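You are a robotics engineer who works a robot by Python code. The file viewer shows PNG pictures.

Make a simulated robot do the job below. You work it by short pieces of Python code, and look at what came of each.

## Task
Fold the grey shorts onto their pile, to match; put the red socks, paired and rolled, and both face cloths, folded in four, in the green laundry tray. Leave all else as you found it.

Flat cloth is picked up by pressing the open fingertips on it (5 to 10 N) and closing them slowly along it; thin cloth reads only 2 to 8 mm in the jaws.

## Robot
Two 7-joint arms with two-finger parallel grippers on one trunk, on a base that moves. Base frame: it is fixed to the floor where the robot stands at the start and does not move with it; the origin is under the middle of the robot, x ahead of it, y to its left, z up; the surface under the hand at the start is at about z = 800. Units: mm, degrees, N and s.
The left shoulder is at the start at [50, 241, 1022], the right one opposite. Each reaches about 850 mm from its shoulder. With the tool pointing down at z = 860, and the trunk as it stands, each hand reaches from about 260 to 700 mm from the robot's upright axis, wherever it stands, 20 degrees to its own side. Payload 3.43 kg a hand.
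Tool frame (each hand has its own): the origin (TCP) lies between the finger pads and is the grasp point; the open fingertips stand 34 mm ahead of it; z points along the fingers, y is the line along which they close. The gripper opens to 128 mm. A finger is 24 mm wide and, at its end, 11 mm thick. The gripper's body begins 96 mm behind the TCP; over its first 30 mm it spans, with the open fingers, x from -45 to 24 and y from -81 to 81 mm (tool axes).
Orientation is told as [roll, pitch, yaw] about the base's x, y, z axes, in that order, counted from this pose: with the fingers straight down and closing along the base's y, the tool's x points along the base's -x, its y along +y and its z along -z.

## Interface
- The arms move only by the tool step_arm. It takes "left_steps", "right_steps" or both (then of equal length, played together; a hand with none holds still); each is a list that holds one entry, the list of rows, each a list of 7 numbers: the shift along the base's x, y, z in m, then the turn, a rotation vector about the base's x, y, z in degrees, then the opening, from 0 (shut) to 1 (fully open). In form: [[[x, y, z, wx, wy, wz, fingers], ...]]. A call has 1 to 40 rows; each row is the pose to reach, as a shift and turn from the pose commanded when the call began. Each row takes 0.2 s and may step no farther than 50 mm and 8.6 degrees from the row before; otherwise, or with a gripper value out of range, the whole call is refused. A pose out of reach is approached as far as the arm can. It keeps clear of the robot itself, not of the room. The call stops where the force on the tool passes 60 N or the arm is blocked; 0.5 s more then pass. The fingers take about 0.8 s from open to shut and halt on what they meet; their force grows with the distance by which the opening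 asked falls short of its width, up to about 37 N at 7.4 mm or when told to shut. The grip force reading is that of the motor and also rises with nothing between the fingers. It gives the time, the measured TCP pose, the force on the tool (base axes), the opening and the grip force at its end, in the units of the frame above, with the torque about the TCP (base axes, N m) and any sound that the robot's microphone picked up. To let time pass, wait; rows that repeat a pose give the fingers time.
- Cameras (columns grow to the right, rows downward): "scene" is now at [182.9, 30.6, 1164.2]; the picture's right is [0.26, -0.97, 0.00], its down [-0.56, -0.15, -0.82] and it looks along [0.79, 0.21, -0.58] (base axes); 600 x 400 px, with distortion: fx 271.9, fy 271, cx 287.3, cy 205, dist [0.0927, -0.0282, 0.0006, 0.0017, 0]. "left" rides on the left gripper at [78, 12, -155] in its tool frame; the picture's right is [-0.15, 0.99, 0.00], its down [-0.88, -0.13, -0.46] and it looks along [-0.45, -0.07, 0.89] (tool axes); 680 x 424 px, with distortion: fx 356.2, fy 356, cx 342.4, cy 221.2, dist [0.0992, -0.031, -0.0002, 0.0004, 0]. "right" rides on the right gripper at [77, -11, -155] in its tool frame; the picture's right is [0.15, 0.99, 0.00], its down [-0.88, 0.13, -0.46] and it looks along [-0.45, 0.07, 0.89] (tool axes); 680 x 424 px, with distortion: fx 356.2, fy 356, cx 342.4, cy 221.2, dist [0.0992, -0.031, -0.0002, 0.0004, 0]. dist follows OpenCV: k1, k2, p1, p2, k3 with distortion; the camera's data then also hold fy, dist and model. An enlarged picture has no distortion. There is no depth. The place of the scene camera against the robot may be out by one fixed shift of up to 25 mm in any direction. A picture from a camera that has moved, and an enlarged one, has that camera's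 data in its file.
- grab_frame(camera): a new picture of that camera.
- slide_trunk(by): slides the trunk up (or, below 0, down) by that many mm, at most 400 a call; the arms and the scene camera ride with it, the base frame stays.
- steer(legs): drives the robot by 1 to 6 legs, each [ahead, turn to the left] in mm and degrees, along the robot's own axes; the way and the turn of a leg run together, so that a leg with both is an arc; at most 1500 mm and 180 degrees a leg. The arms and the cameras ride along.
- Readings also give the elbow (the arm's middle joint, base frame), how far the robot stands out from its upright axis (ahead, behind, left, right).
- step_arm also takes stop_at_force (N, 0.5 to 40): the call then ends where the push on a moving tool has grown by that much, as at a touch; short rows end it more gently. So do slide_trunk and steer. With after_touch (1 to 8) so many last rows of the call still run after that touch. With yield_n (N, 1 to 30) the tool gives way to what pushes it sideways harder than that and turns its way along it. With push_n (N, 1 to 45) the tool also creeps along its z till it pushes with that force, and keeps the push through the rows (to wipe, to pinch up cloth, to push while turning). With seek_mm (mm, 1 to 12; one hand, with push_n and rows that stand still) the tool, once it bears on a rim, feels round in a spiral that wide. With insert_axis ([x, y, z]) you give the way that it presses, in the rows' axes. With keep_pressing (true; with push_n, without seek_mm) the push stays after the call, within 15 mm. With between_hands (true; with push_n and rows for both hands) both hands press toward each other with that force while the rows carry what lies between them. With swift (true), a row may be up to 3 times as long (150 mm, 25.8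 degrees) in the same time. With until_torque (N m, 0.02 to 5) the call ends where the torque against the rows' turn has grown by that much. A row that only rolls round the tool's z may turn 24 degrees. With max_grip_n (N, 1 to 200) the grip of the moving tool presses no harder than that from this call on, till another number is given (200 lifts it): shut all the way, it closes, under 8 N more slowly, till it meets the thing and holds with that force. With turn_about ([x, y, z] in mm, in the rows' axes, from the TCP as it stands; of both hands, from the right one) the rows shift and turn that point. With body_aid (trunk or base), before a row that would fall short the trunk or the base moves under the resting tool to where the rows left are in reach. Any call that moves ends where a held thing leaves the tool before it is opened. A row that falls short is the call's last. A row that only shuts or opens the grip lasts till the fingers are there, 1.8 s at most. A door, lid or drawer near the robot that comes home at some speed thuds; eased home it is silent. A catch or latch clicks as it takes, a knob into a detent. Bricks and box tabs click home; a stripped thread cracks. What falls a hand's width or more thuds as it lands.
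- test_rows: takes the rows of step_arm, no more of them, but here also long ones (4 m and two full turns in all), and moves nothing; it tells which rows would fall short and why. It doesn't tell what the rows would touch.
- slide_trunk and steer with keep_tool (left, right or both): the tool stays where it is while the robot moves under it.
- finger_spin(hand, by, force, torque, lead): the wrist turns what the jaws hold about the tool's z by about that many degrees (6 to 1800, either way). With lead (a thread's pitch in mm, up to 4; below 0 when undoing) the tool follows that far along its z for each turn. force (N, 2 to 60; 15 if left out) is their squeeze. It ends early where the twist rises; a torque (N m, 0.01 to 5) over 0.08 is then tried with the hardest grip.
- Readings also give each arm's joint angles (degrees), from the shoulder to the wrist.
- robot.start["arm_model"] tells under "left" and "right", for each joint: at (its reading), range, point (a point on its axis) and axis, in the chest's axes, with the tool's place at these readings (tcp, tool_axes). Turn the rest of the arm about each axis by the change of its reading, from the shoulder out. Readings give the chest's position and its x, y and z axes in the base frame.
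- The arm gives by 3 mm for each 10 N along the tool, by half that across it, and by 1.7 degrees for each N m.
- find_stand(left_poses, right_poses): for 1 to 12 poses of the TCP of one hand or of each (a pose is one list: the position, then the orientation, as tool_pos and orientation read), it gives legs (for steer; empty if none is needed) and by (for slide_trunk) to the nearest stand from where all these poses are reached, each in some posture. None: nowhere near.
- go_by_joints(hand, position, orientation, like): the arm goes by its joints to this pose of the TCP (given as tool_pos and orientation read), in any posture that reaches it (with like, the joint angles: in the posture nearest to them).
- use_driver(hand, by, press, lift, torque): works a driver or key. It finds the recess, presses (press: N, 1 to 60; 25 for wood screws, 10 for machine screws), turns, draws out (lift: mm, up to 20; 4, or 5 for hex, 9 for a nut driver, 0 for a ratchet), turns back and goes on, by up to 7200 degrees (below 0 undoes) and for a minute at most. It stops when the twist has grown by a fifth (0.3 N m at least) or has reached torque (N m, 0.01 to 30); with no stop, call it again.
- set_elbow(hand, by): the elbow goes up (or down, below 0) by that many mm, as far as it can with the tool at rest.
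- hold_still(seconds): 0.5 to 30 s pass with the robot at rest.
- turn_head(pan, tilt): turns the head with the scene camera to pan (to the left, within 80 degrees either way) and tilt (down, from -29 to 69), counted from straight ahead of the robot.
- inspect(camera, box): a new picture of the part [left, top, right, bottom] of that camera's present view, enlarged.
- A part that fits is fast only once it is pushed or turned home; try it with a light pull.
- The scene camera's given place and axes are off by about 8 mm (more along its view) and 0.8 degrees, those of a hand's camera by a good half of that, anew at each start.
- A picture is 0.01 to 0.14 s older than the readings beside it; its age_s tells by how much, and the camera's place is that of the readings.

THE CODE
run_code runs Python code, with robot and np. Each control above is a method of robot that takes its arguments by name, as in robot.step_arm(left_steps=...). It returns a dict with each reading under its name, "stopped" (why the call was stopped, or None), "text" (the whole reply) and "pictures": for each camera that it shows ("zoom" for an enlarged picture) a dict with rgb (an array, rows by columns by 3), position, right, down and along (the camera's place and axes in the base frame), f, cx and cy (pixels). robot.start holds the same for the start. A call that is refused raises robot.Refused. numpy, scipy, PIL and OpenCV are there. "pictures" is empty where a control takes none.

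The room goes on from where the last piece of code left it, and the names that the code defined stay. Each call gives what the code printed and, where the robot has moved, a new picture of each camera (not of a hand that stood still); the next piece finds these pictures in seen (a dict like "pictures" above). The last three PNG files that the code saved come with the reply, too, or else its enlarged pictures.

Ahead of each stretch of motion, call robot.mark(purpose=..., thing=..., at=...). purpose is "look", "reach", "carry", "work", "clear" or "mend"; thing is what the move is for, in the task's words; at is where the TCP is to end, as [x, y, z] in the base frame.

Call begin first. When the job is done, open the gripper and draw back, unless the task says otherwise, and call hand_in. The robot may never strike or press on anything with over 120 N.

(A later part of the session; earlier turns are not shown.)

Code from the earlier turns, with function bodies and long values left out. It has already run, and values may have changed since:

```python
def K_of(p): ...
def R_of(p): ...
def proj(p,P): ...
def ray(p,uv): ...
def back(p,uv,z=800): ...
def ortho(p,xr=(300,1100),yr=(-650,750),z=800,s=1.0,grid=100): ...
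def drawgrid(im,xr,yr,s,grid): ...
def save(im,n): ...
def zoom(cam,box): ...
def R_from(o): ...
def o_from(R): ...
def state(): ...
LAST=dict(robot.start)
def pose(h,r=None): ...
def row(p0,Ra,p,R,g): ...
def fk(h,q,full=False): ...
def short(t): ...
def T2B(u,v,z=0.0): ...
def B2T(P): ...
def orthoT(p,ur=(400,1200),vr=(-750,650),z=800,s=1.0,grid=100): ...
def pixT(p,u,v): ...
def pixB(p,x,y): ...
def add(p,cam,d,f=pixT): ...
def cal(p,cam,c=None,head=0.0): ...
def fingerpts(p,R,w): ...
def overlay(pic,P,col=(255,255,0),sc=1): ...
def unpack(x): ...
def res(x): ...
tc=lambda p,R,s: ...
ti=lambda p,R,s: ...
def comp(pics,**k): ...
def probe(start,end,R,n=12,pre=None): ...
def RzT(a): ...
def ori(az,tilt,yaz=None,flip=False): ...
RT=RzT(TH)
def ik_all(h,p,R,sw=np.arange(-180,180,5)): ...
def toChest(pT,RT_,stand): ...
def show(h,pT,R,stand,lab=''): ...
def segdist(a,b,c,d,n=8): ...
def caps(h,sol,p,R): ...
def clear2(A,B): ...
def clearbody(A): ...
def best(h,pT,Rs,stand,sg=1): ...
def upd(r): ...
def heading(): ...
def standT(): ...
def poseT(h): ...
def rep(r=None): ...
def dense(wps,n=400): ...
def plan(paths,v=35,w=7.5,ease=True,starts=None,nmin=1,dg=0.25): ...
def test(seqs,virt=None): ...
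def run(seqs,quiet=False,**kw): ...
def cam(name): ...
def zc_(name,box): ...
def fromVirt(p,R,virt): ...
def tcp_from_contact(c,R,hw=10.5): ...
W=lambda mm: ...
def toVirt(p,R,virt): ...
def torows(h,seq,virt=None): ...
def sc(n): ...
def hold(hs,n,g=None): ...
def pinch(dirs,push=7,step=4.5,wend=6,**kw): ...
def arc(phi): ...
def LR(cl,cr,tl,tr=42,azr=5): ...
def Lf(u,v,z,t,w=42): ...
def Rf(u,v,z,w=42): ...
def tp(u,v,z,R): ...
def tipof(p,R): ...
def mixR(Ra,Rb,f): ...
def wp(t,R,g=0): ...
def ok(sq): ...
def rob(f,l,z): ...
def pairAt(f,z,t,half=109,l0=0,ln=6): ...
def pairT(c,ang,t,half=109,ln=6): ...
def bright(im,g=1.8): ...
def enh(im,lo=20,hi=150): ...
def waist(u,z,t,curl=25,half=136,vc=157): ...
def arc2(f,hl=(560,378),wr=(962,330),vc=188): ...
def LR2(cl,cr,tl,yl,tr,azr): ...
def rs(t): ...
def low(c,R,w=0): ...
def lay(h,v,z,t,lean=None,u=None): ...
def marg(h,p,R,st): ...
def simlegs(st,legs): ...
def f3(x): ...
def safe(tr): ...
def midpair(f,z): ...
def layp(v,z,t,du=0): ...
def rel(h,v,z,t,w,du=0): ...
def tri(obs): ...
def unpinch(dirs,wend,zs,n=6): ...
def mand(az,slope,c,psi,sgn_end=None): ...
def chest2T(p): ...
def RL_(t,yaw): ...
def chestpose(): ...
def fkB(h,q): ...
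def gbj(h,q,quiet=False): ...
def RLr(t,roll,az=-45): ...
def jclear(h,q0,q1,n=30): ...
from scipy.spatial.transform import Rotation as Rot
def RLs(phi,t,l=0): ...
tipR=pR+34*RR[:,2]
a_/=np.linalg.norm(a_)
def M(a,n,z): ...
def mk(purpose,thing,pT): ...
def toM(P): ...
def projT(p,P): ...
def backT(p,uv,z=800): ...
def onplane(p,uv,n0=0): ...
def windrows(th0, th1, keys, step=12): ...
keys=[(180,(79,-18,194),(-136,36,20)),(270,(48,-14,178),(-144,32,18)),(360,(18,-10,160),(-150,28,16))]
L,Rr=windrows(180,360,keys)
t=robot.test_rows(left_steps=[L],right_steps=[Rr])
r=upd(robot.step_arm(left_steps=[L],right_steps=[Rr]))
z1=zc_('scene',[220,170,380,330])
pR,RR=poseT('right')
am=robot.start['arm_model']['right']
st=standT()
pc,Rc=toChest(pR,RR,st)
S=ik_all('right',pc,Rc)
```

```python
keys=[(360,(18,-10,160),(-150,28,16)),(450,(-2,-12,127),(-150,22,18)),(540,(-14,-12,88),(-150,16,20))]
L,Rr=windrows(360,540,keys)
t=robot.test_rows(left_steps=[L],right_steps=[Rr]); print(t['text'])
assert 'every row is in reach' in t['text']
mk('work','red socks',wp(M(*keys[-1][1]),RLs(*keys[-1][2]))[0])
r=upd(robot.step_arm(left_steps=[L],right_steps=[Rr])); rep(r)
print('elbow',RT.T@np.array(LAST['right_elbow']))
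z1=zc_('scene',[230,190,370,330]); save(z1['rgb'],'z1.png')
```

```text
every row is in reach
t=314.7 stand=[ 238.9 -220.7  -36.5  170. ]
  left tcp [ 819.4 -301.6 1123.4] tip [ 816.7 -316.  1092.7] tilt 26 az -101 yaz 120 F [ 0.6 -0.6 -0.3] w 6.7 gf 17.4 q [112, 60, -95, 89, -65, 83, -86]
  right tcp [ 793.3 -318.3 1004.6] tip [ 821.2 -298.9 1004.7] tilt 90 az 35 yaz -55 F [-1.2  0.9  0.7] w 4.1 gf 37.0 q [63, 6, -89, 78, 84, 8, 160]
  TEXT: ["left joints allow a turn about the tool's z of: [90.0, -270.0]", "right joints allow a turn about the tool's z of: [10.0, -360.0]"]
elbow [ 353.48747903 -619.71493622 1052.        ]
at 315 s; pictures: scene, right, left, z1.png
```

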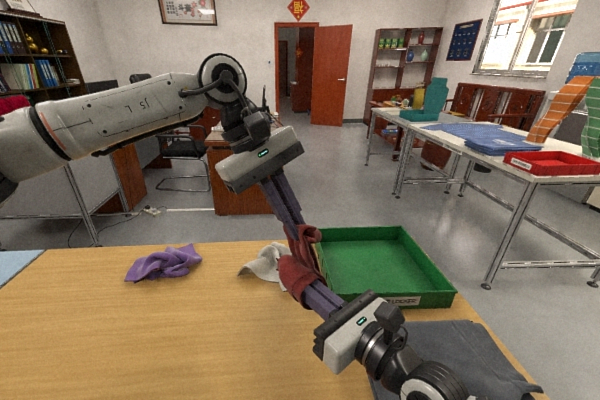

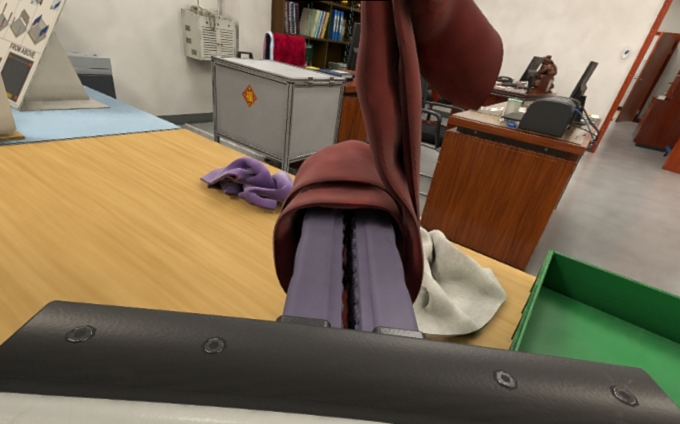

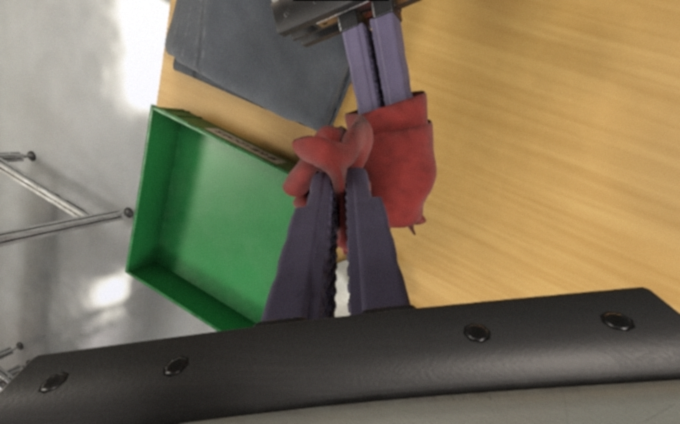

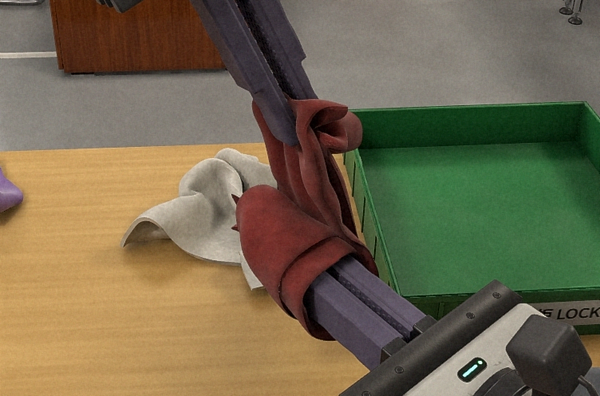

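```python
path=[wp(M(-11,10,81),RLs(-148,14,27)),wp(M(-7,30,66),RLs(-147,12,34)),wp(M(-4,44,46),RLs(-146,10,40)),wp(M(-2,50,27),RLs(-146,10,44)),wp(M(0,48,12),RLs(-146,10,46))]
sq=plan({'left':path},v=13,w=5)
assert ok(sq)
mk('work','red socks',path[-1][0])
r=run(sq)
z1=zc_('scene',[230,190,370,330]); save(z1['rgb'],'z1.png')
```

```text
t=317.4 stand=[ 238.9 -220.8  -36.5  170. ]
  left tcp [ 785.8 -237.4 1042.6] tip [ 794.6 -260.9 1019.7] tilt 48 az -70 yaz 124 F [ 0.7 -3.7  3.6] w 6.9 gf 18.2 q [103, 95, -100, 128, -88, 45, -82]
  right tcp [ 792.8 -316.8 1001.8] tip [ 820.6 -297.3 1001.7] tilt 90 az 35 yaz -55 F [-1.6  4.5  0.4] w 4.1 gf 36.4 q [63, 6, -90, 78, 84, 8, 160]
  TEXT: ["left joints allow a turn about the tool's z of: [90.0, -250.0]"]
at 318 s; pictures: scene, right, left, z1.png
```

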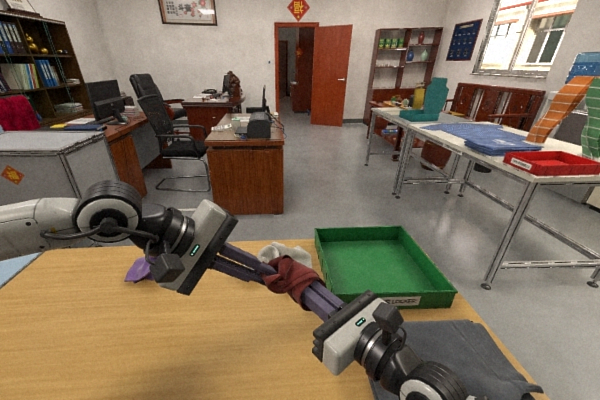

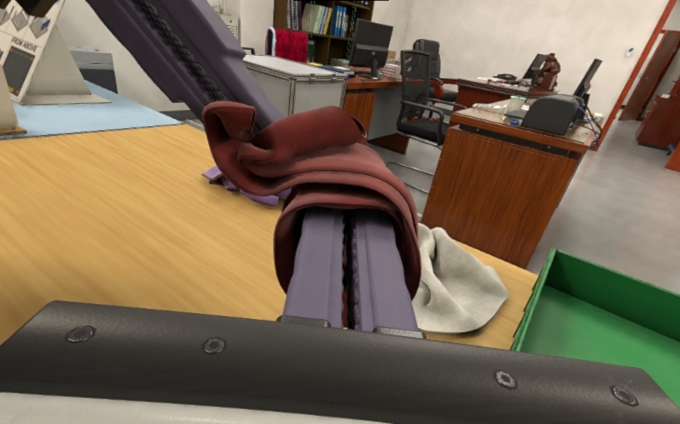

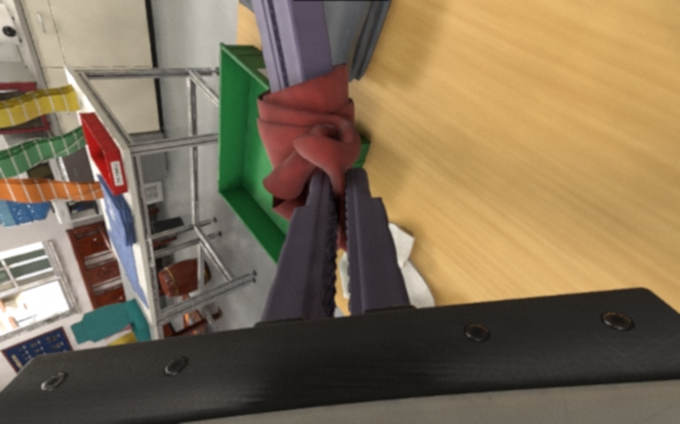

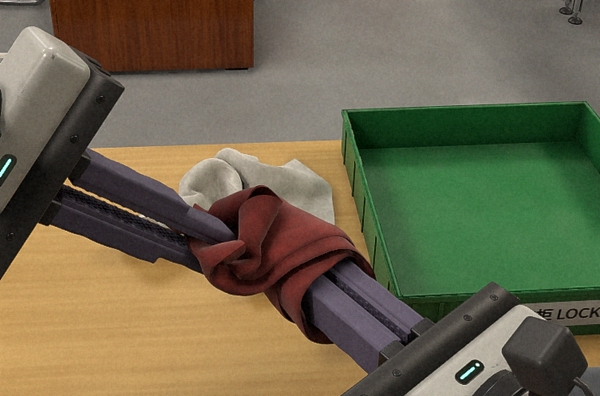

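```python
Rc=RLs(-146,10,46)
path=[wp(M(0,47,11),Rc,W(22)),wp(M(2,58,20),Rc,W(34)),wp(M(10,72,48),RLs(-146,12,38),W(50)),wp(M(22,45,78),RLs(-146,14,15),W(80)),wp(M(28,0,70),RLs(-146,15,-8),W(92))]
sq=plan({'left':path},v=22,w=7,dg=0.07)
assert ok(sq)
mk('reach','red socks',path[-1][0])
r=run(sq)
z1=zc_('scene',[230,200,370,340]); save(z1['rgb'],'z1.png')
```

```text
t=323.2 stand=[ 238.9 -220.7  -36.5  169.7]
  left tcp [ 854.6 -280.3 1103.9] tip [ 844.7 -281.1 1071.4] tilt 17 az -176 yaz 124 F [ 1.6 -1.3 -1.2] w 90.6 gf 0.0 q [109, 38, -101, 52, -64, 110, -90]
  right tcp [ 793.4 -318.4 1004. ] tip [ 821.3 -299.  1004.1] tilt 90 az 35 yaz -55 F [-1.2  2.1  0.1] w 4.1 gf 36.3 q [63, 6, -90, 78, 84, 8, 160]
  TEXT: ["left joints allow a turn about the tool's z of: [80.0, -270.0]"]
at 323 s; pictures: scene, right, left, z1.png
```

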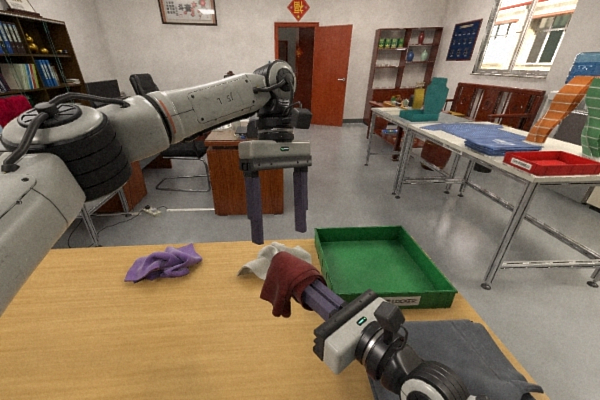

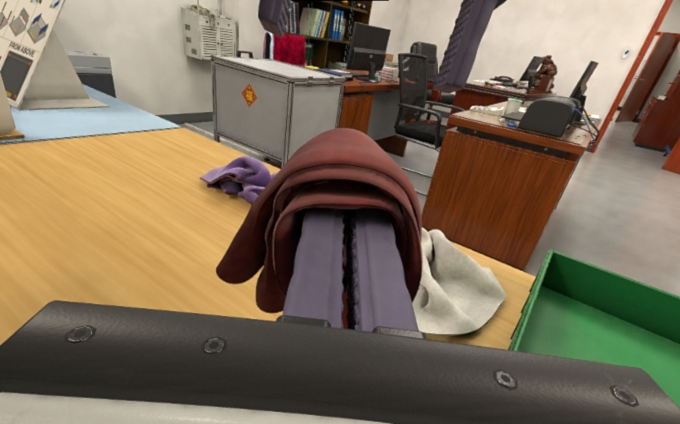

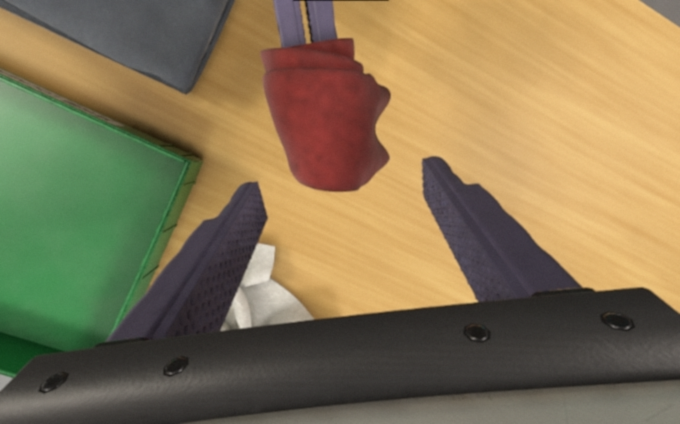

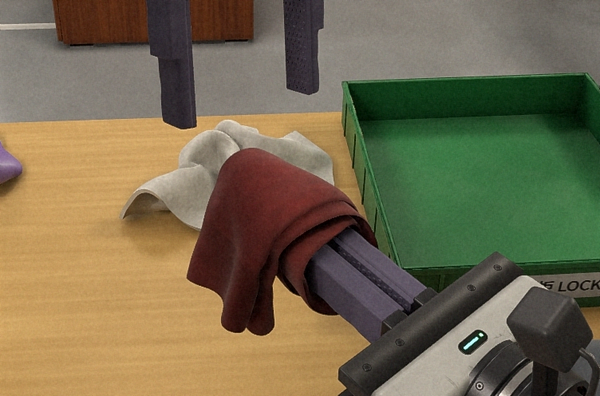

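```python
pl=cam('left'); pr=cam('right')
for uv,z in [((330,190),22),((330,190),10),((298,180),0),((388,160),-25),((390,95),-25),((265,52),0),((352,40),0),((310,43),16),((310,0),12)]:
    print(uv,z,toM(backT(pl,uv,tipR[2]+z)))
P,e=tri([(pl,(388,158)),(z1,(188,278))]); print(toM(P),e)
P,e=tri([(pl,(388,95)),(z1,(235,331)),(pr,(228,278))]); print(toM(P),e)
for t,l in [(15,-8),(15,0),(10,-8)]:
    p=wp(M(8,3,-20),RLs(-146,t,l)); show('left',p[0],p[1],standT())
```

```text
(330, 190) 22 [34.4 -2.9 22. ]
(330, 190) 10 [35.9 -2.2 10. ]
(298, 180) 0 [ 26.2 -24.3   0. ]
(388, 160) -25 [ 23.   50.8 -25. ]
(390, 95) -25 [-26.9  57.7 -25. ]
(265, 52) 0 [-61.9 -31.6   0. ]
(352, 40) 0 [-62.8  28.5   0. ]
(310, 43) 16 [-60.2  -1.4  16. ]
(310, 0) 12 [-85.1   2.8  12. ]
[ 21.4  54.8 -48.6] [2.1, 2.1]
[-32.4  57.4 -46.2] [5.0, 5.2, 1.6]
 left sw 70 130 best 110 [ 110.   41. -118.   65.  -55.   92.  -89.] m 23 elb [285. 430.  76.]
 left sw 70 130 best 110 [ 110.   41. -118.   65.  125.  -92.   91.] m 23 elb [285. 430.  76.]
 left sw 60 140 best 100 [ 107.   50. -107.   76.  -63.   87.  -85.] m 28 elb [257. 465.  57.]
 left sw 60 140 best 100 [ 107.   50. -107.   76.  117.  -87.   95.] m 28 elb [257. 465.  57.]
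 left sw 70 130 best 110 [ 111.   40. -118.   69.  -59.   91.  -85.] m 24 elb [284. 428.  82.]
 left sw 70 130 best 110 [ 111.   40. -118.   69.  121.  -91.   95.] m 24 elb [284. 428.  82.]
at 324 s; pictures: none, as the robot has not moved
```

```python
Rg=RLs(-146,15,-8)
path=[wp(M(19,3,25),Rg,W(102)),wp(M(7,7,-22),Rg,W(102))]
sq=plan({'left':path},v=18,w=7,dg=0.1)
sq2=plan({'left':[wp(M(7,4,-22),Rg,W(64)),wp(M(7,3,-22),Rg,W(20))]},v=18,dg=0.09,ease=False,starts={'left':path[-1]})
sq['left']+=sq2['left']
assert ok(sq)
mk('reach','red socks',path[-1][0])
r=run(sq,max_grip_n=20)
z1=zc_('scene',[230,200,370,340]); save(z1['rgb'],'z1.png')
```

```text
t=329.6 stand=[ 238.9 -220.8  -36.5  170.2]
  left tcp [ 835.9 -292.2 1015.2] tip [ 826.2 -293.5  982.7] tilt 17 az -172 yaz 124 F [ 0.4 -0.6  0. ] w 41.6 gf 17.5 q [102, 42, -102, 65, -65, 97, -86]
  right tcp [ 793.7 -318.8 1003.8] tip [ 821.7 -299.4 1003.9] tilt 90 az 35 yaz -55 F [-1.   1.5  0.5] w 3.8 gf 37.6 q [63, 6, -90, 78, 84, 8, 161]
  TEXT: ["left joints allow a turn about the tool's z of: [80.0, -270.0]"]
at 330 s; pictures: scene, right, left, z1.png
```

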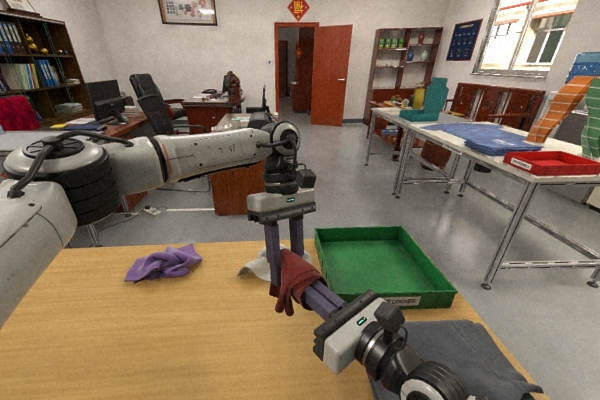

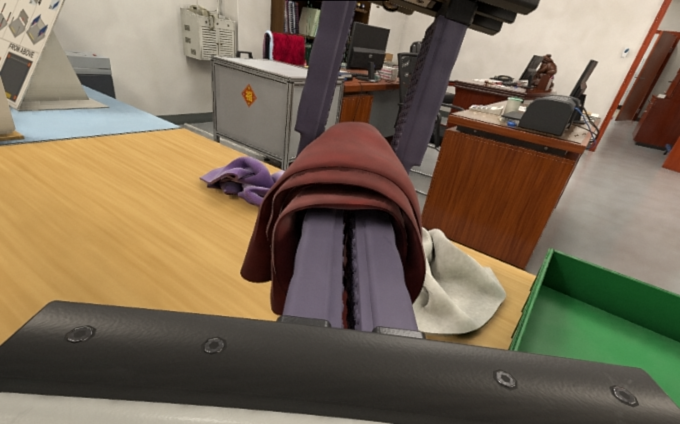

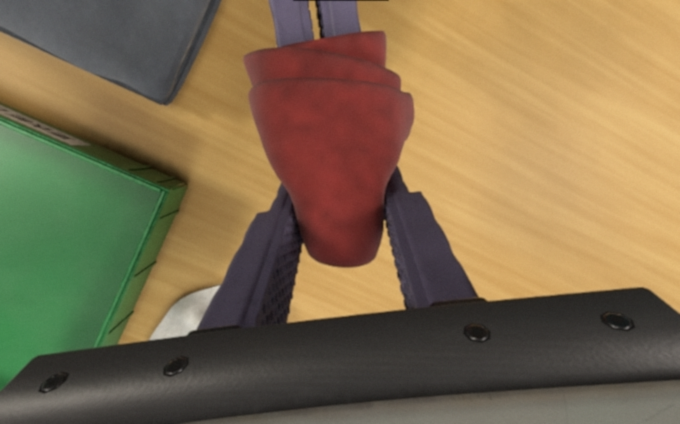

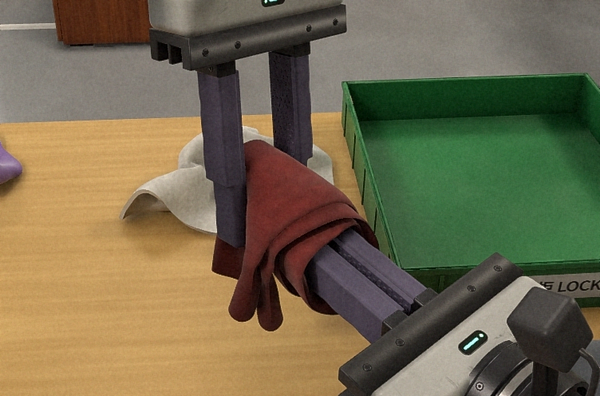

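```python
pL,RL=poseT('left'); pR,RR=poseT('right')
Rs=[(pR,RR,W(8))]*1+[(pR-a_*d,RR,W(8)) for d in (0,2,5,9,14,19,24,28,30)]
Ls=[(pL,RL,0.0)]*len(Rs)
sq={'left':Ls,'right':Rs}
assert ok(sq)
mk('clear','red socks',pR-a_*85)
r=run(sq)
z1=zc_('scene',[230,200,370,340]); save(z1['rgb'],'z1.png')
```

```text
t=334.5 stand=[ 238.9 -220.8  -36.5  170.2]
  left tcp [ 836.1 -292.3 1014.5] tip [ 826.4 -293.4  981.9] tilt 17 az -173 yaz 124 F [ 1.8 -1.2 -0.5] w 10.8 gf 4.3 q [102, 42, -102, 65, -65, 97, -86]
  right tcp [ 769.  -335.2 1003.6] tip [ 797.  -315.9 1003.7] tilt 90 az 35 yaz -55 F [-1.5  1.6 -0.2] w 7.1 gf 0.1 q [58, 11, -84, 85, 88, 4, 151]
  TEXT: ["left joints allow a turn about the tool's z of: [80.0, -270.0]", "right joints allow a turn about the tool's z of: [100.0, -360.0]"]
at 335 s; pictures: scene, right, left, z1.png
```

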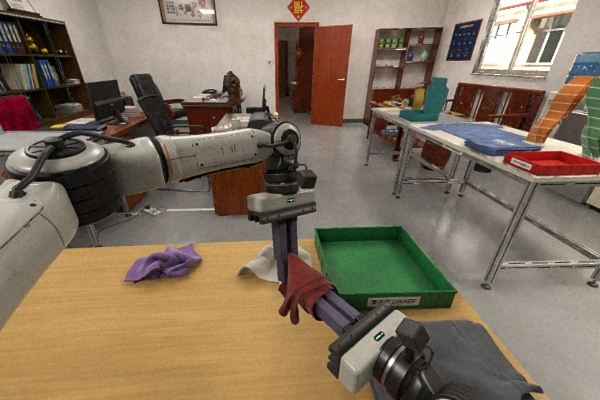

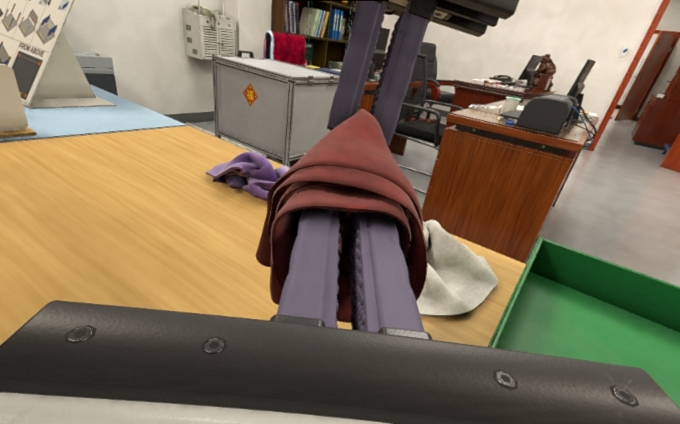

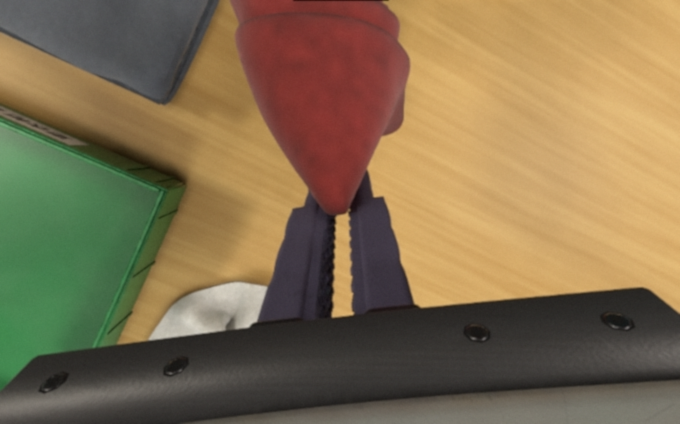

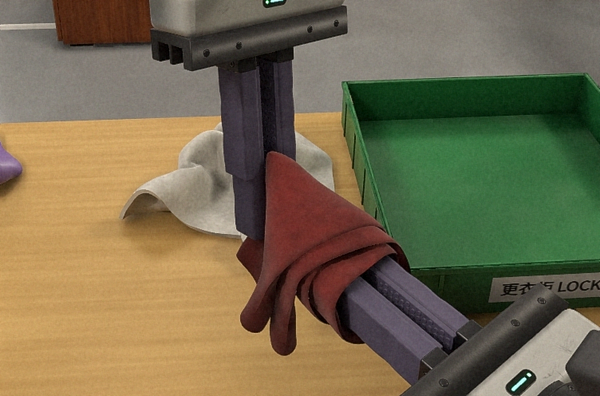

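```python
pR,RR=poseT('right'); tipR=pR+34*RR[:,2]; print(tipR)
pL,RL=poseT('left')
path=[(pL,Rg,W(50)),wp(M(27,4,-22),Rg,W(78)),wp(M(14,3,-22),Rg,W(80))]
sq=plan({'left':path},v=8,w=7,dg=0.15)
assert ok(sq)
mk('mend','red socks',path[-1][0])
r=run(sq,max_grip_n=200)
pl=cam('left')
for uv,z in [((340,150),22),((340,200),22),((340,250),22)]: print(uv,toM(backT(pl,uv,tipR[2]+z)))
z1=zc_('scene',[240,210,370,340]); save(z1['rgb'],'z1.png')
```

```text
[ 796.99861539 -315.85567458 1003.65915002]
t=337.2 stand=[ 238.9 -220.8  -36.5  170.2]
  left tcp [ 816.4 -304.1 1014.3] tip [ 806.6 -305.2  981.7] tilt 17 az -174 yaz 124 F [ 0.4 -0.4 -0.3] w 78.5 gf 0.1 q [102, 42, -102, 70, -65, 96, -82]
  right tcp [ 769.  -335.1 1003.7] tip [ 796.9 -315.7 1003.8] tilt 90 az 35 yaz -55 F [-1.6  1.4 -0.3] w 7.3 gf 0.0 q [58, 11, -84, 85, 88, 4, 151]
  TEXT: ["left joints allow a turn about the tool's z of: [90.0, -260.0]"]
(340, 150) [-8.1  1.7 22. ]
(340, 200) [13.6 -1.5 22. ]
(340, 250) [36.6 -4.9 22. ]
at 337 s; pictures: scene, left, z1.png
```

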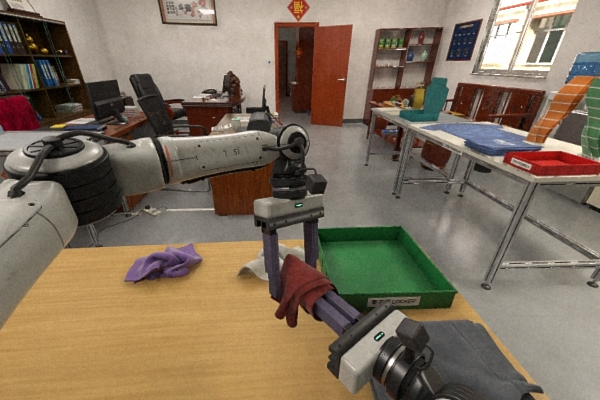

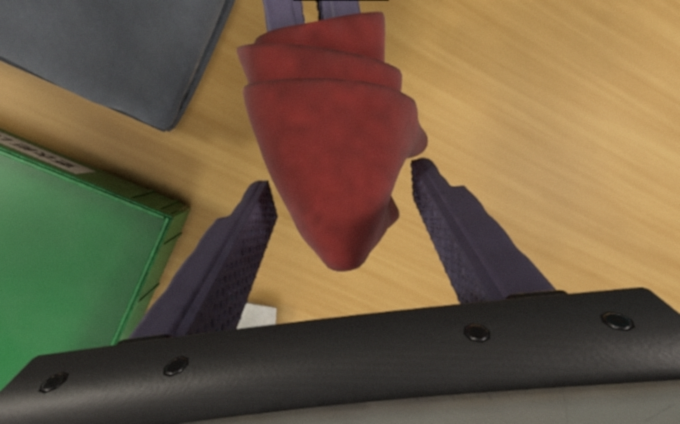

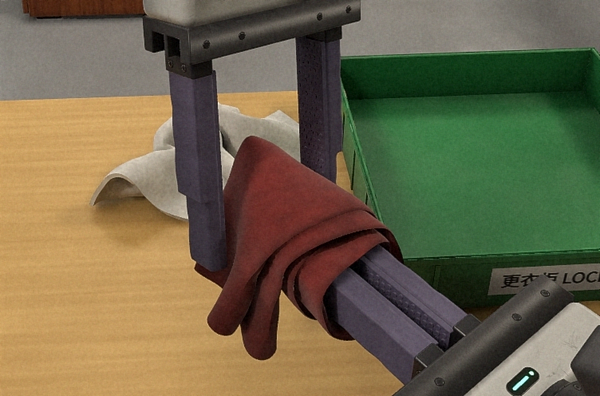

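```python
sq=plan({'left':[wp(M(14,2,-22),Rg,W(50)),wp(M(14,2,-22),Rg,0.0)]},dg=0.12,ease=False)
mk('mend','red socks',sq['left'][-1][0])
r=run(sq)
z1=zc_('scene',[240,210,370,340]); save(z1['rgb'],'z1.png')
```

```text
t=340.1 stand=[ 238.9 -220.8  -36.5  170.2]
  left tcp [ 820.7 -304.3 1013.5] tip [ 811.  -305.5  980.9] tilt 17 az -173 yaz 124 F [ 9.3 -1.   0.1] w 17.4 gf 33.0 q [102, 42, -102, 69, -65, 96, -82]
  right tcp [ 765.2 -334.3 1004.4] tip [ 793.1 -314.8 1004.5] tilt 90 az 35 yaz -55 F [-10.   -0.4   0.9] w 5.6 gf 0.1 q [58, 12, -84, 86, 88, 4, 150]
  TEXT: ["left joints allow a turn about the tool's z of: [90.0, -260.0]"]
at 340 s; pictures: scene, right, left, z1.png
```

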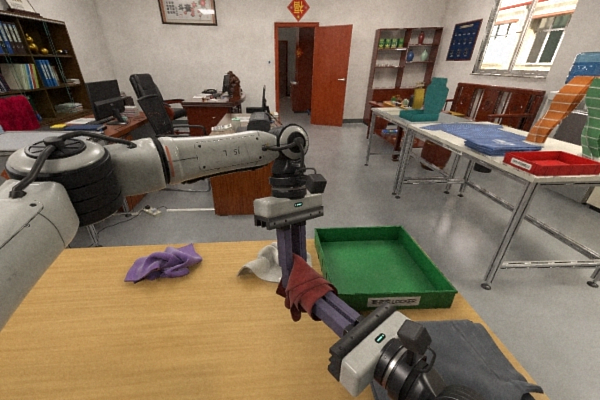

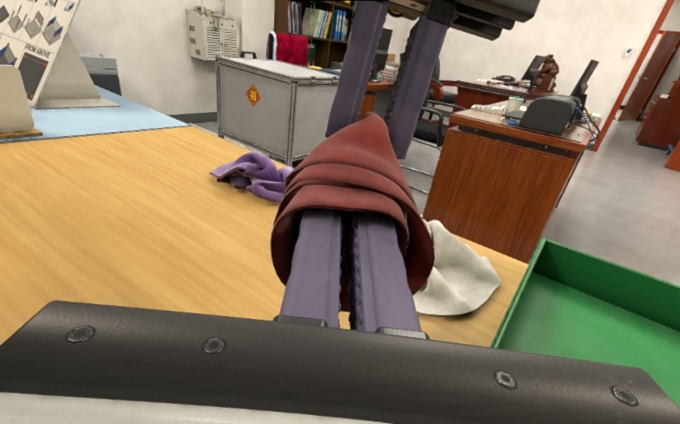

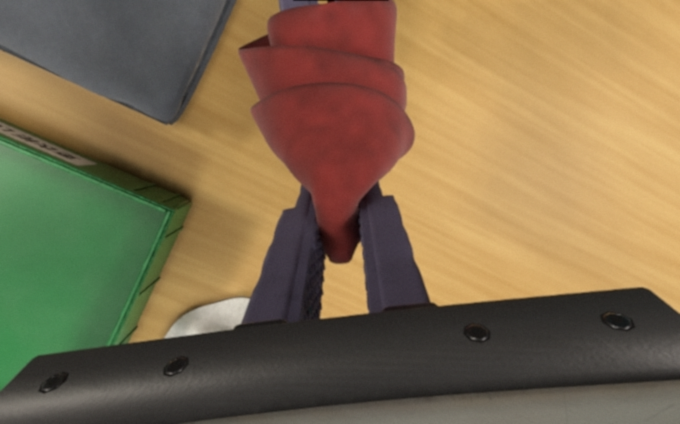

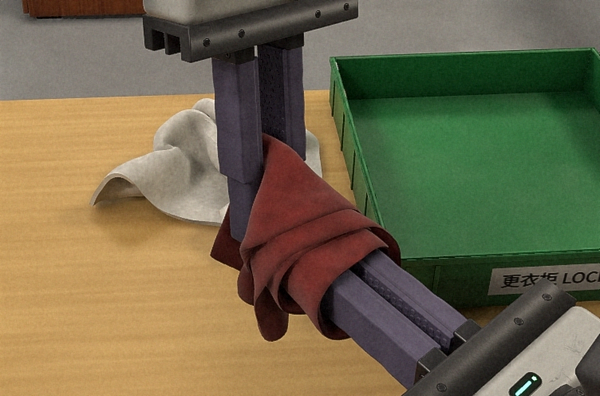

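```python
pR,RR=poseT('right')
pR0=tipR-34*RR[:,2]
Rs=[(pR-a_*d,RR,W(8)) for d in (2,5,9,13,17,21,25,28,30)]
sq={'right':Rs}
assert ok(sq)
mk('clear','red socks',pR-a_*85)
r=run(sq)
z1=zc_('scene',[240,210,370,340]); save(z1['rgb'],'z1.png')
```

```text
t=342.7 stand=[ 238.9 -220.8  -36.5  170.6]
  left tcp [ 817.4 -305.3 1014.1] tip [ 807.3 -306.5  981.7] tilt 17 az -173 yaz 124 F [ 0.1 -1.4  0.4] w 12.6 gf 35.4 q [102, 42, -102, 69, -64, 96, -82]
  right tcp [ 743.7 -351.5 1004.1] tip [ 771.6 -332.1 1004.2] tilt 90 az 35 yaz -55 F [-1.2  2.4  1.8] w 7.6 gf 0.0 q [46, 14, -70, 91, 84, -7, 144]
  TEXT: ["right joints allow a turn about the tool's z of: [40.0, -360.0]"]
at 343 s; pictures: scene, right, left, z1.png
```

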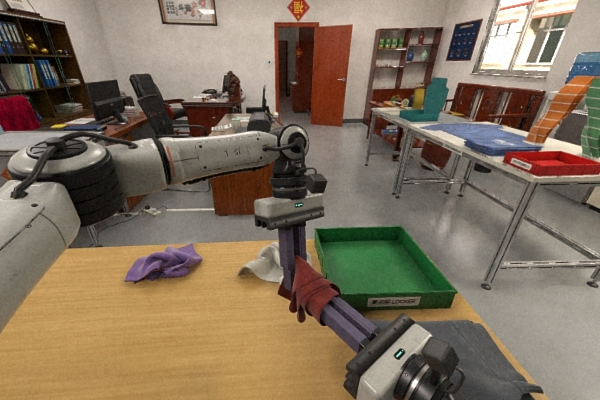

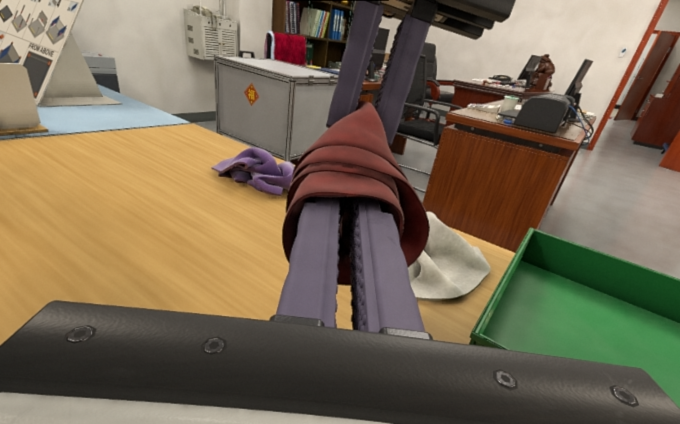

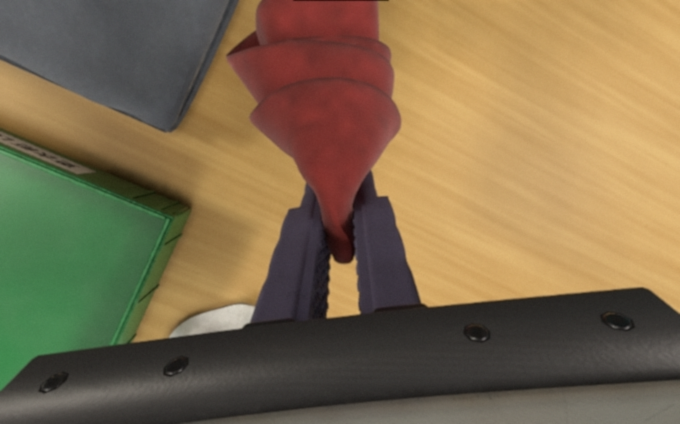

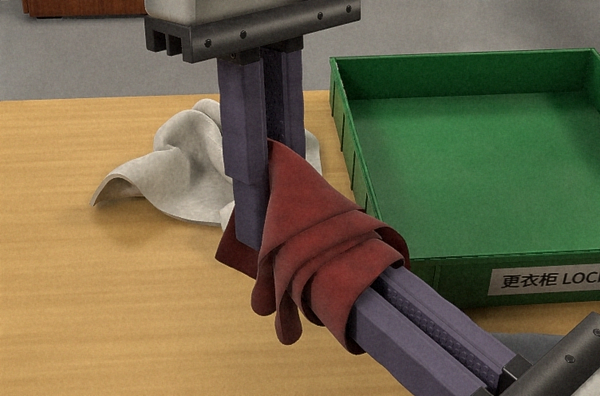

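```python
pl=cam('left'); pr=cam('right')
for uv in [(330,200),(330,210),(330,190)]: print('R',uv,toM(backT(pr,uv,tipR[2]+12)))
for uv,z in [((320,38),20),((320,78),24),((228,55),0),((342,262),35),((258,0),5)]: print('L',uv,toM(backT(pl,uv,tipR[2]+z)))
for uv in [(355,355),(348,340),(375,272),(403,260)]: print('S',uv,toM(onplane(z1,uv,20)),toM(onplane(z1,uv,0)))
pR,RR=poseT('right'); print('tips',toM(pR+34*RR[:,2]))
z2=zc_('right',[260,90,450,320]); save(enh(z2['rgb'],10,140),'z2.png')
```

```text
R (330, 200) [-68.7   9.5  12. ]
R (330, 210) [-79.2   9.1  12. ]
R (330, 190) [-56.8  10.   12. ]
L (320, 38) [-52.8  -1.7  20. ]
L (320, 78) [-37.2  -4.3  24. ]
L (228, 55) [-55.6 -42.4   0. ]
L (342, 262) [38.6 -6.9 35. ]
L (258, 0) [-73.9 -24.5   5. ]
S (355, 355) [-86.2  20.  -19.3] [-68.8   0.  -51.8]
S (348, 340) [-80.4  20.  -13.4] [-62.5  -0.  -45.3]
S (375, 272) [-94.   20.   47.6] [-77.3   0.   20.8]
S (403, 260) [-109.8   20.    68.3] [-94.4  -0.   43.3]
tips [-30.1   0.8   0.6]
at 345 s; pictures: z2.png
```

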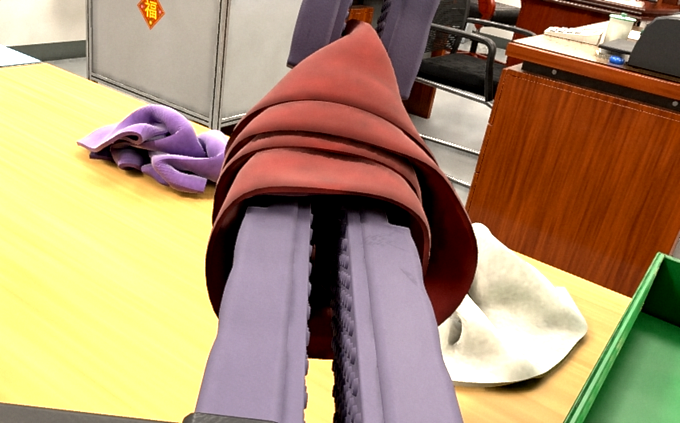

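```python
pR,RR=poseT('right')
def rollR(R,a): return R@Rot.from_euler('z',a,degrees=True).as_matrix()
prof=[(0,-8),(0,-16),(1,-24),(3,-31),(6,-36),(10,-40),(14,-42),(18,-43),(21,-44),(23,-44)]
sq={'right':[(pR-a_*d,rollR(RR,an),W(8)) for d,an in prof]}
assert ok(sq)
mk('clear','red socks',pR-a_*60)
r=run(sq)
z1=zc_('scene',[250,220,380,350]); save(z1['rgb'],'z1.png')
```

```text
t=347.5 stand=[ 238.9 -220.8  -36.5  170.5]
  left tcp [ 817.5 -305.2 1014. ] tip [ 807.4 -306.4  981.6] tilt 17 az -173 yaz 124 F [ 0.6 -0.6  0.4] w 12.5 gf 35.2 q [102, 42, -102, 69, -64, 96, -82]
  right tcp [ 724.7 -365.  1003.9] tip [ 752.6 -345.6 1003.9] tilt 90 az 35 yaz -55 F [-2.3  2.  -0.4] w 7.6 gf 0.1 q [43, 18, -67, 96, 84, -9, 99]
  TEXT: ["right joints allow a turn about the tool's z of: [90.0, -360.0]"]
at 347 s; pictures: scene, right, z1.png
```

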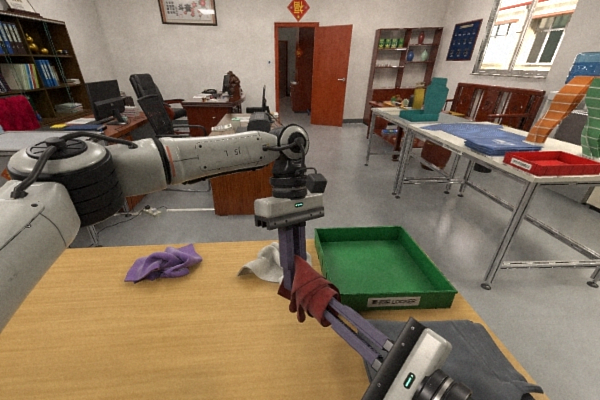

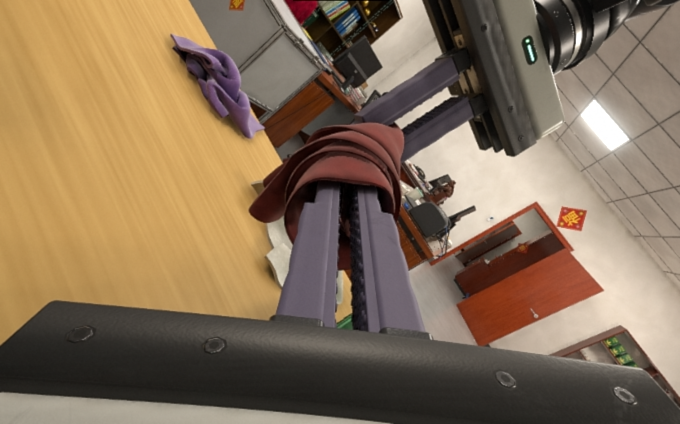

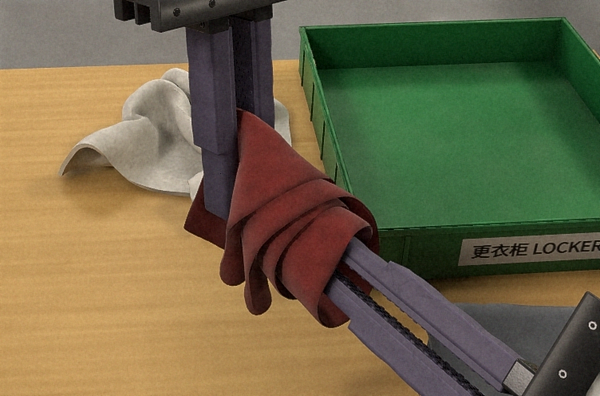

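```python
pR,RR=poseT('right')
path=[(pR-a_*22,rollR(RR,-6),W(8)),(pR-a_*45+np.array([0,0,0]),rollR(RR,-15),W(8)),(pR-a_*85+np.array([0,0,10]),rollR(RR,-45),W(8))]
sq=plan({'right':path},v=9,w=7)
assert ok(sq)
mk('clear','red socks',path[-1][0])
r=run(sq)
z1=zc_('scene',[250,220,380,350]); save(z1['rgb'],'z1.png')
z2=zc_('right',[240,70,460,260]); save(enh(z2['rgb'],10,160),'z2.png')
```

```text
t=350.4 stand=[ 238.9 -220.8  -36.5  171. ]
  left tcp [ 817.5 -305.2 1014. ] tip [ 807.4 -306.4  981.6] tilt 17 az -173 yaz 124 F [ 0.5 -0.8  0.1] w 12.5 gf 34.9 q [102, 42, -102, 69, -64, 96, -82]
  right tcp [ 653.8 -412.6 1013.9] tip [ 681.8 -393.3 1014.1] tilt 90 az 35 yaz -71 F [-1.5  1.8  0. ] w 7.6 gf 0.1 q [38, 33, -63, 110, 92, -10, 48]
  TEXT: ["right joints allow a turn about the tool's z of: [190.0, -220.0]"]
at 350 s; pictures: scene, right, z1.png, z2.png
```

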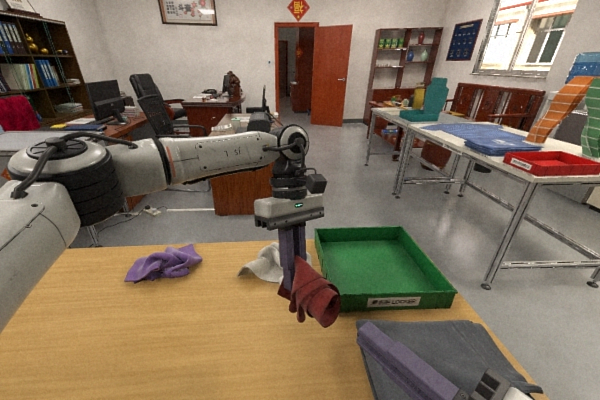

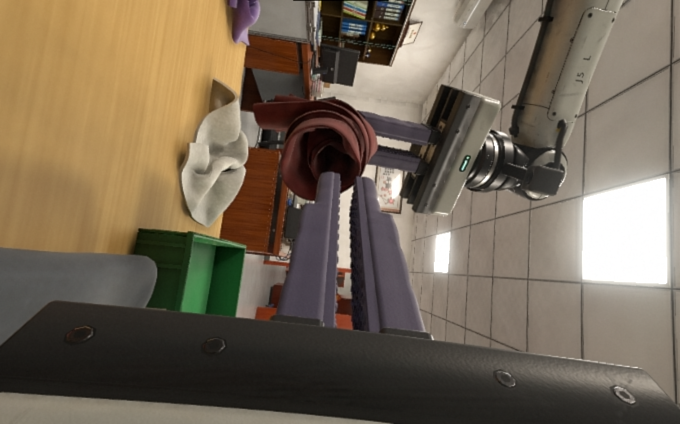

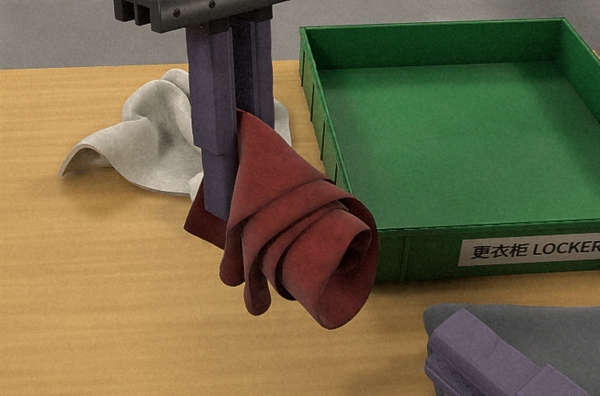

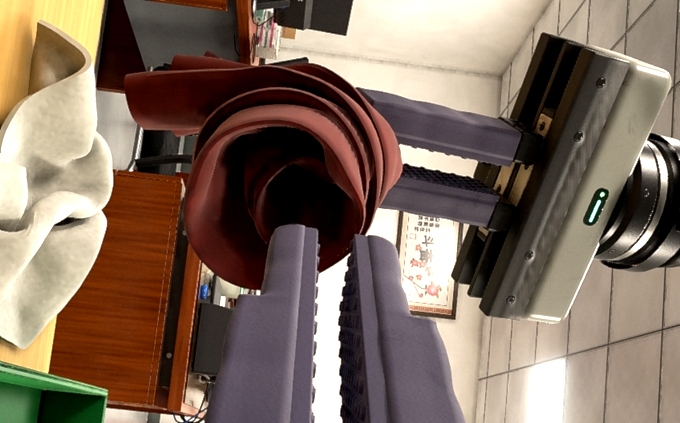

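```python
Rp=RLs(-92,15,26)
path=[wp(np.array([900,-385,975.]),RLs(-118,15,10)),wp(np.array([968,-452,925.]),RLs(-95,15,23)),wp(np.array([985,-462,890.]),Rp)]
sq=plan({'left':path},v=22,w=6)
assert ok(sq) and ok(plan({'left':path+[wp(np.array([990,-462,826.]),Rp)]}))
mk('carry','red socks',wp(np.array([990,-462,826.]),Rp)[0])
r=run(sq)
pl=cam('left'); ps=cam('scene')
z1=zc_('scene',[300,200,460,320]); save(z1['rgb'],'z1.png')
```

```text
t=353.6 stand=[ 238.9 -220.7  -36.5  170.1]
  left tcp [ 971.1 -452.8  919.9] tip [ 985.1 -462.2  890.3] tilt 30 az -34 yaz 178 F [-0.2  0.7  0. ] w 12.2 gf 34.4 q [92, 24, -112, 52, -93, 50, -25]
  right tcp [ 654.  -412.7 1013.8] tip [ 682.  -393.3 1014. ] tilt 90 az 35 yaz -69 F [-1.7  1.6 -0.1] w 7.6 gf 0.0 q [38, 33, -63, 110, 92, -10, 48]
  TEXT: ["left joints allow a turn about the tool's z of: [140.0, -190.0]"]
at 354 s; pictures: scene, left, z1.png
```

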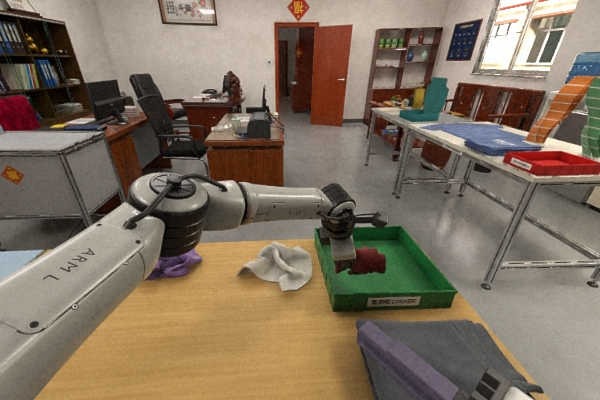

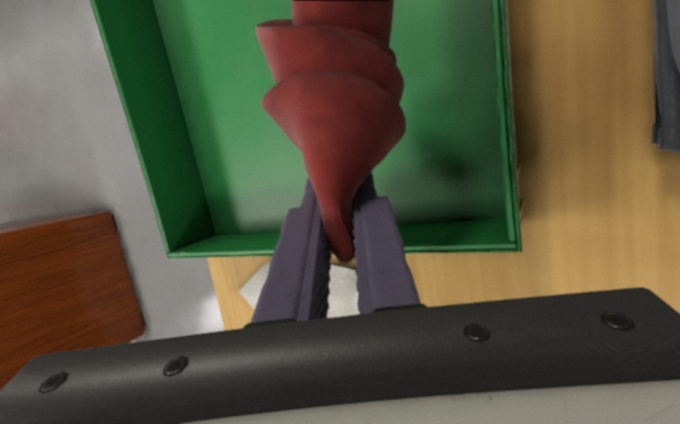

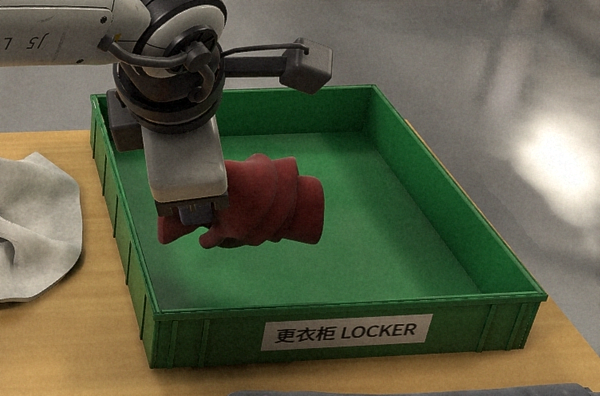

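```python
for a,b in [((168,257),(90,95)),((521,250),(154,320))]:
    print(tri([(pl,a),(z1,b)]))
for uv in [(90,95),(375,85),(547,297),(154,320)]: print(np.round(backT(z1,uv,868)))
for uv in [(150,367),(527,348)]: print('foot',np.round(backT(z1,uv,800)))
for uv in [(215,233),(500,218)]: print('floor',np.round(backT(pl,uv,804)))
```

```text
(array([1193.4, -414.5,  865. ]), [1.6, 1.6])
(array([ 899.2, -414.5,  854.7]), [3.0, 3.0])
[1186. -413.  868.]
[1186. -711.  868.]
[ 887. -710.  868.]
[ 884. -413.  868.]
foot [ 901. -419.  800.]
foot [ 901. -722.  800.]
floor [1200. -420.  804.]
floor [ 915. -418.  804.]
at 354 s; pictures: none, as the robot has not moved
```

```python
path=[wp(np.array([997,-464,850.]),Rp),wp(np.array([993,-464,836.]),Rp),wp(np.array([985,-464,824.]),Rp)]
sq=plan({'left':path},v=11,w=6)
assert ok(sq)
r=run(sq,quiet=True)
sq=plan({'left':[wp(np.array([984,-464,825.]),Rp,W(28)),wp(np.array([982,-464,828.]),Rp,W(52))]},dg=0.06,ease=False)
mk('clear','red socks',np.array([950,-420,960.]))
r=run(sq)
z1=zc_('scene',[310,220,420,310]); save(z1['rgb'],'z1.png')
```

```text
t=358.0 stand=[ 238.9 -220.8  -36.5  170.1]
  left tcp [ 968.8 -455.2  857.3] tip [ 983.  -464.3  827.8] tilt 30 az -33 yaz 178 F [-1.2  0.8 -0.3] w 52.4 gf 0.1 q [86, 21, -113, 47, -95, 44, -24]
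  right tcp [ 653.9 -412.6 1013.9] tip [ 681.9 -393.3 1014.1] tilt 90 az 35 yaz -74 F [-1.7  1.6 -0.1] w 7.6 gf 0.0 q [38, 33, -63, 110, 92, -10, 48]
  TEXT: ["left joints allow a turn about the tool's z of: [150.0, -190.0]"]
at 358 s; pictures: scene, left, z1.png
```

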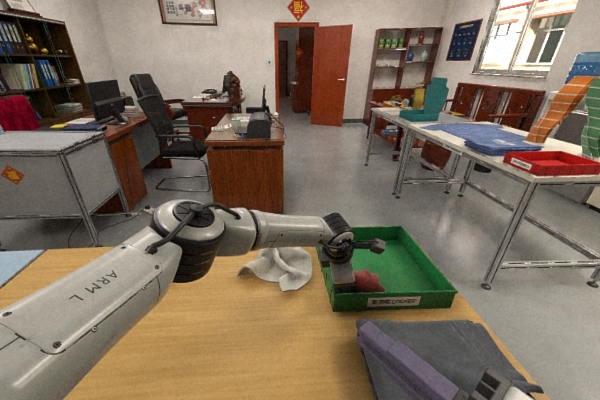

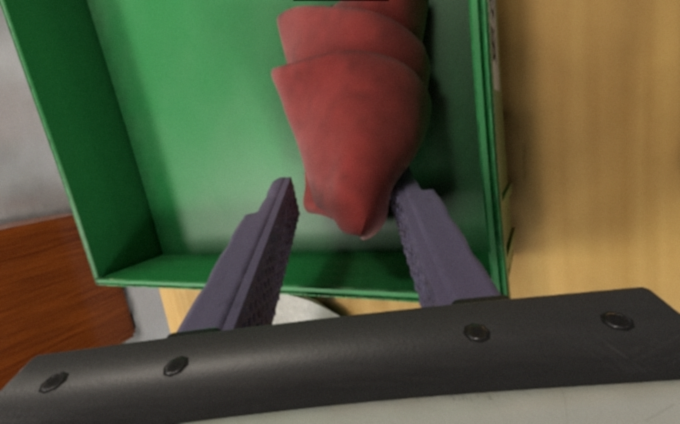

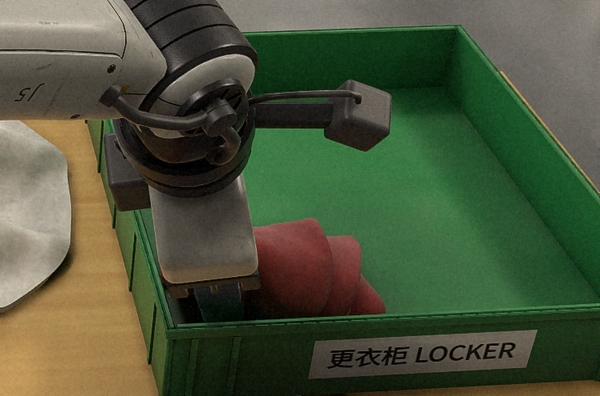

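```python
zt=Rp[:,2]; t0=np.array([983,-464,828.])
path=[wp(t0+np.array([9,3,6]),Rp,W(54)),wp(t0+np.array([9,3,6])-zt*35,Rp,W(56)),wp(t0+np.array([5,3,15])-zt*80,Rp,W(56)),wp(np.array([955,-385,965.]),RLs(-75,18,22),W(56))]
sq=plan({'left':path},v=16,w=6)
assert ok(sq)
mk('clear','red socks',path[-1][0])
r=run(sq)
pl=cam('left'); ps=cam('scene')
z1=zc_('scene',[310,220,420,310]); save(z1['rgb'],'z1.png')
z2=zc_('left',[230,20,480,200]); save(z2['rgb'],'z2.png')
```

```text
t=361.3 stand=[ 238.9 -220.8  -36.5  170.7]
  left tcp [ 940.1 -378.3  995.3] tip [ 954.4 -385.3  965.3] tilt 28 az -26 yaz -165 F [-1.   1.1  0.5] w 55.4 gf 0.0 q [106, 39, -114, 78, -97, 60, 1]
  right tcp [ 654.  -412.5 1013.8] tip [ 681.9 -393.2 1014. ] tilt 90 az 35 yaz -74 F [-1.5  1.5  0. ] w 7.6 gf 0.1 q [38, 33, -63, 110, 92, -10, 48]
  TEXT: ["left joints allow a turn about the tool's z of: [170.0, -170.0]"]
at 361 s; pictures: scene, left, z1.png, z2.png
```

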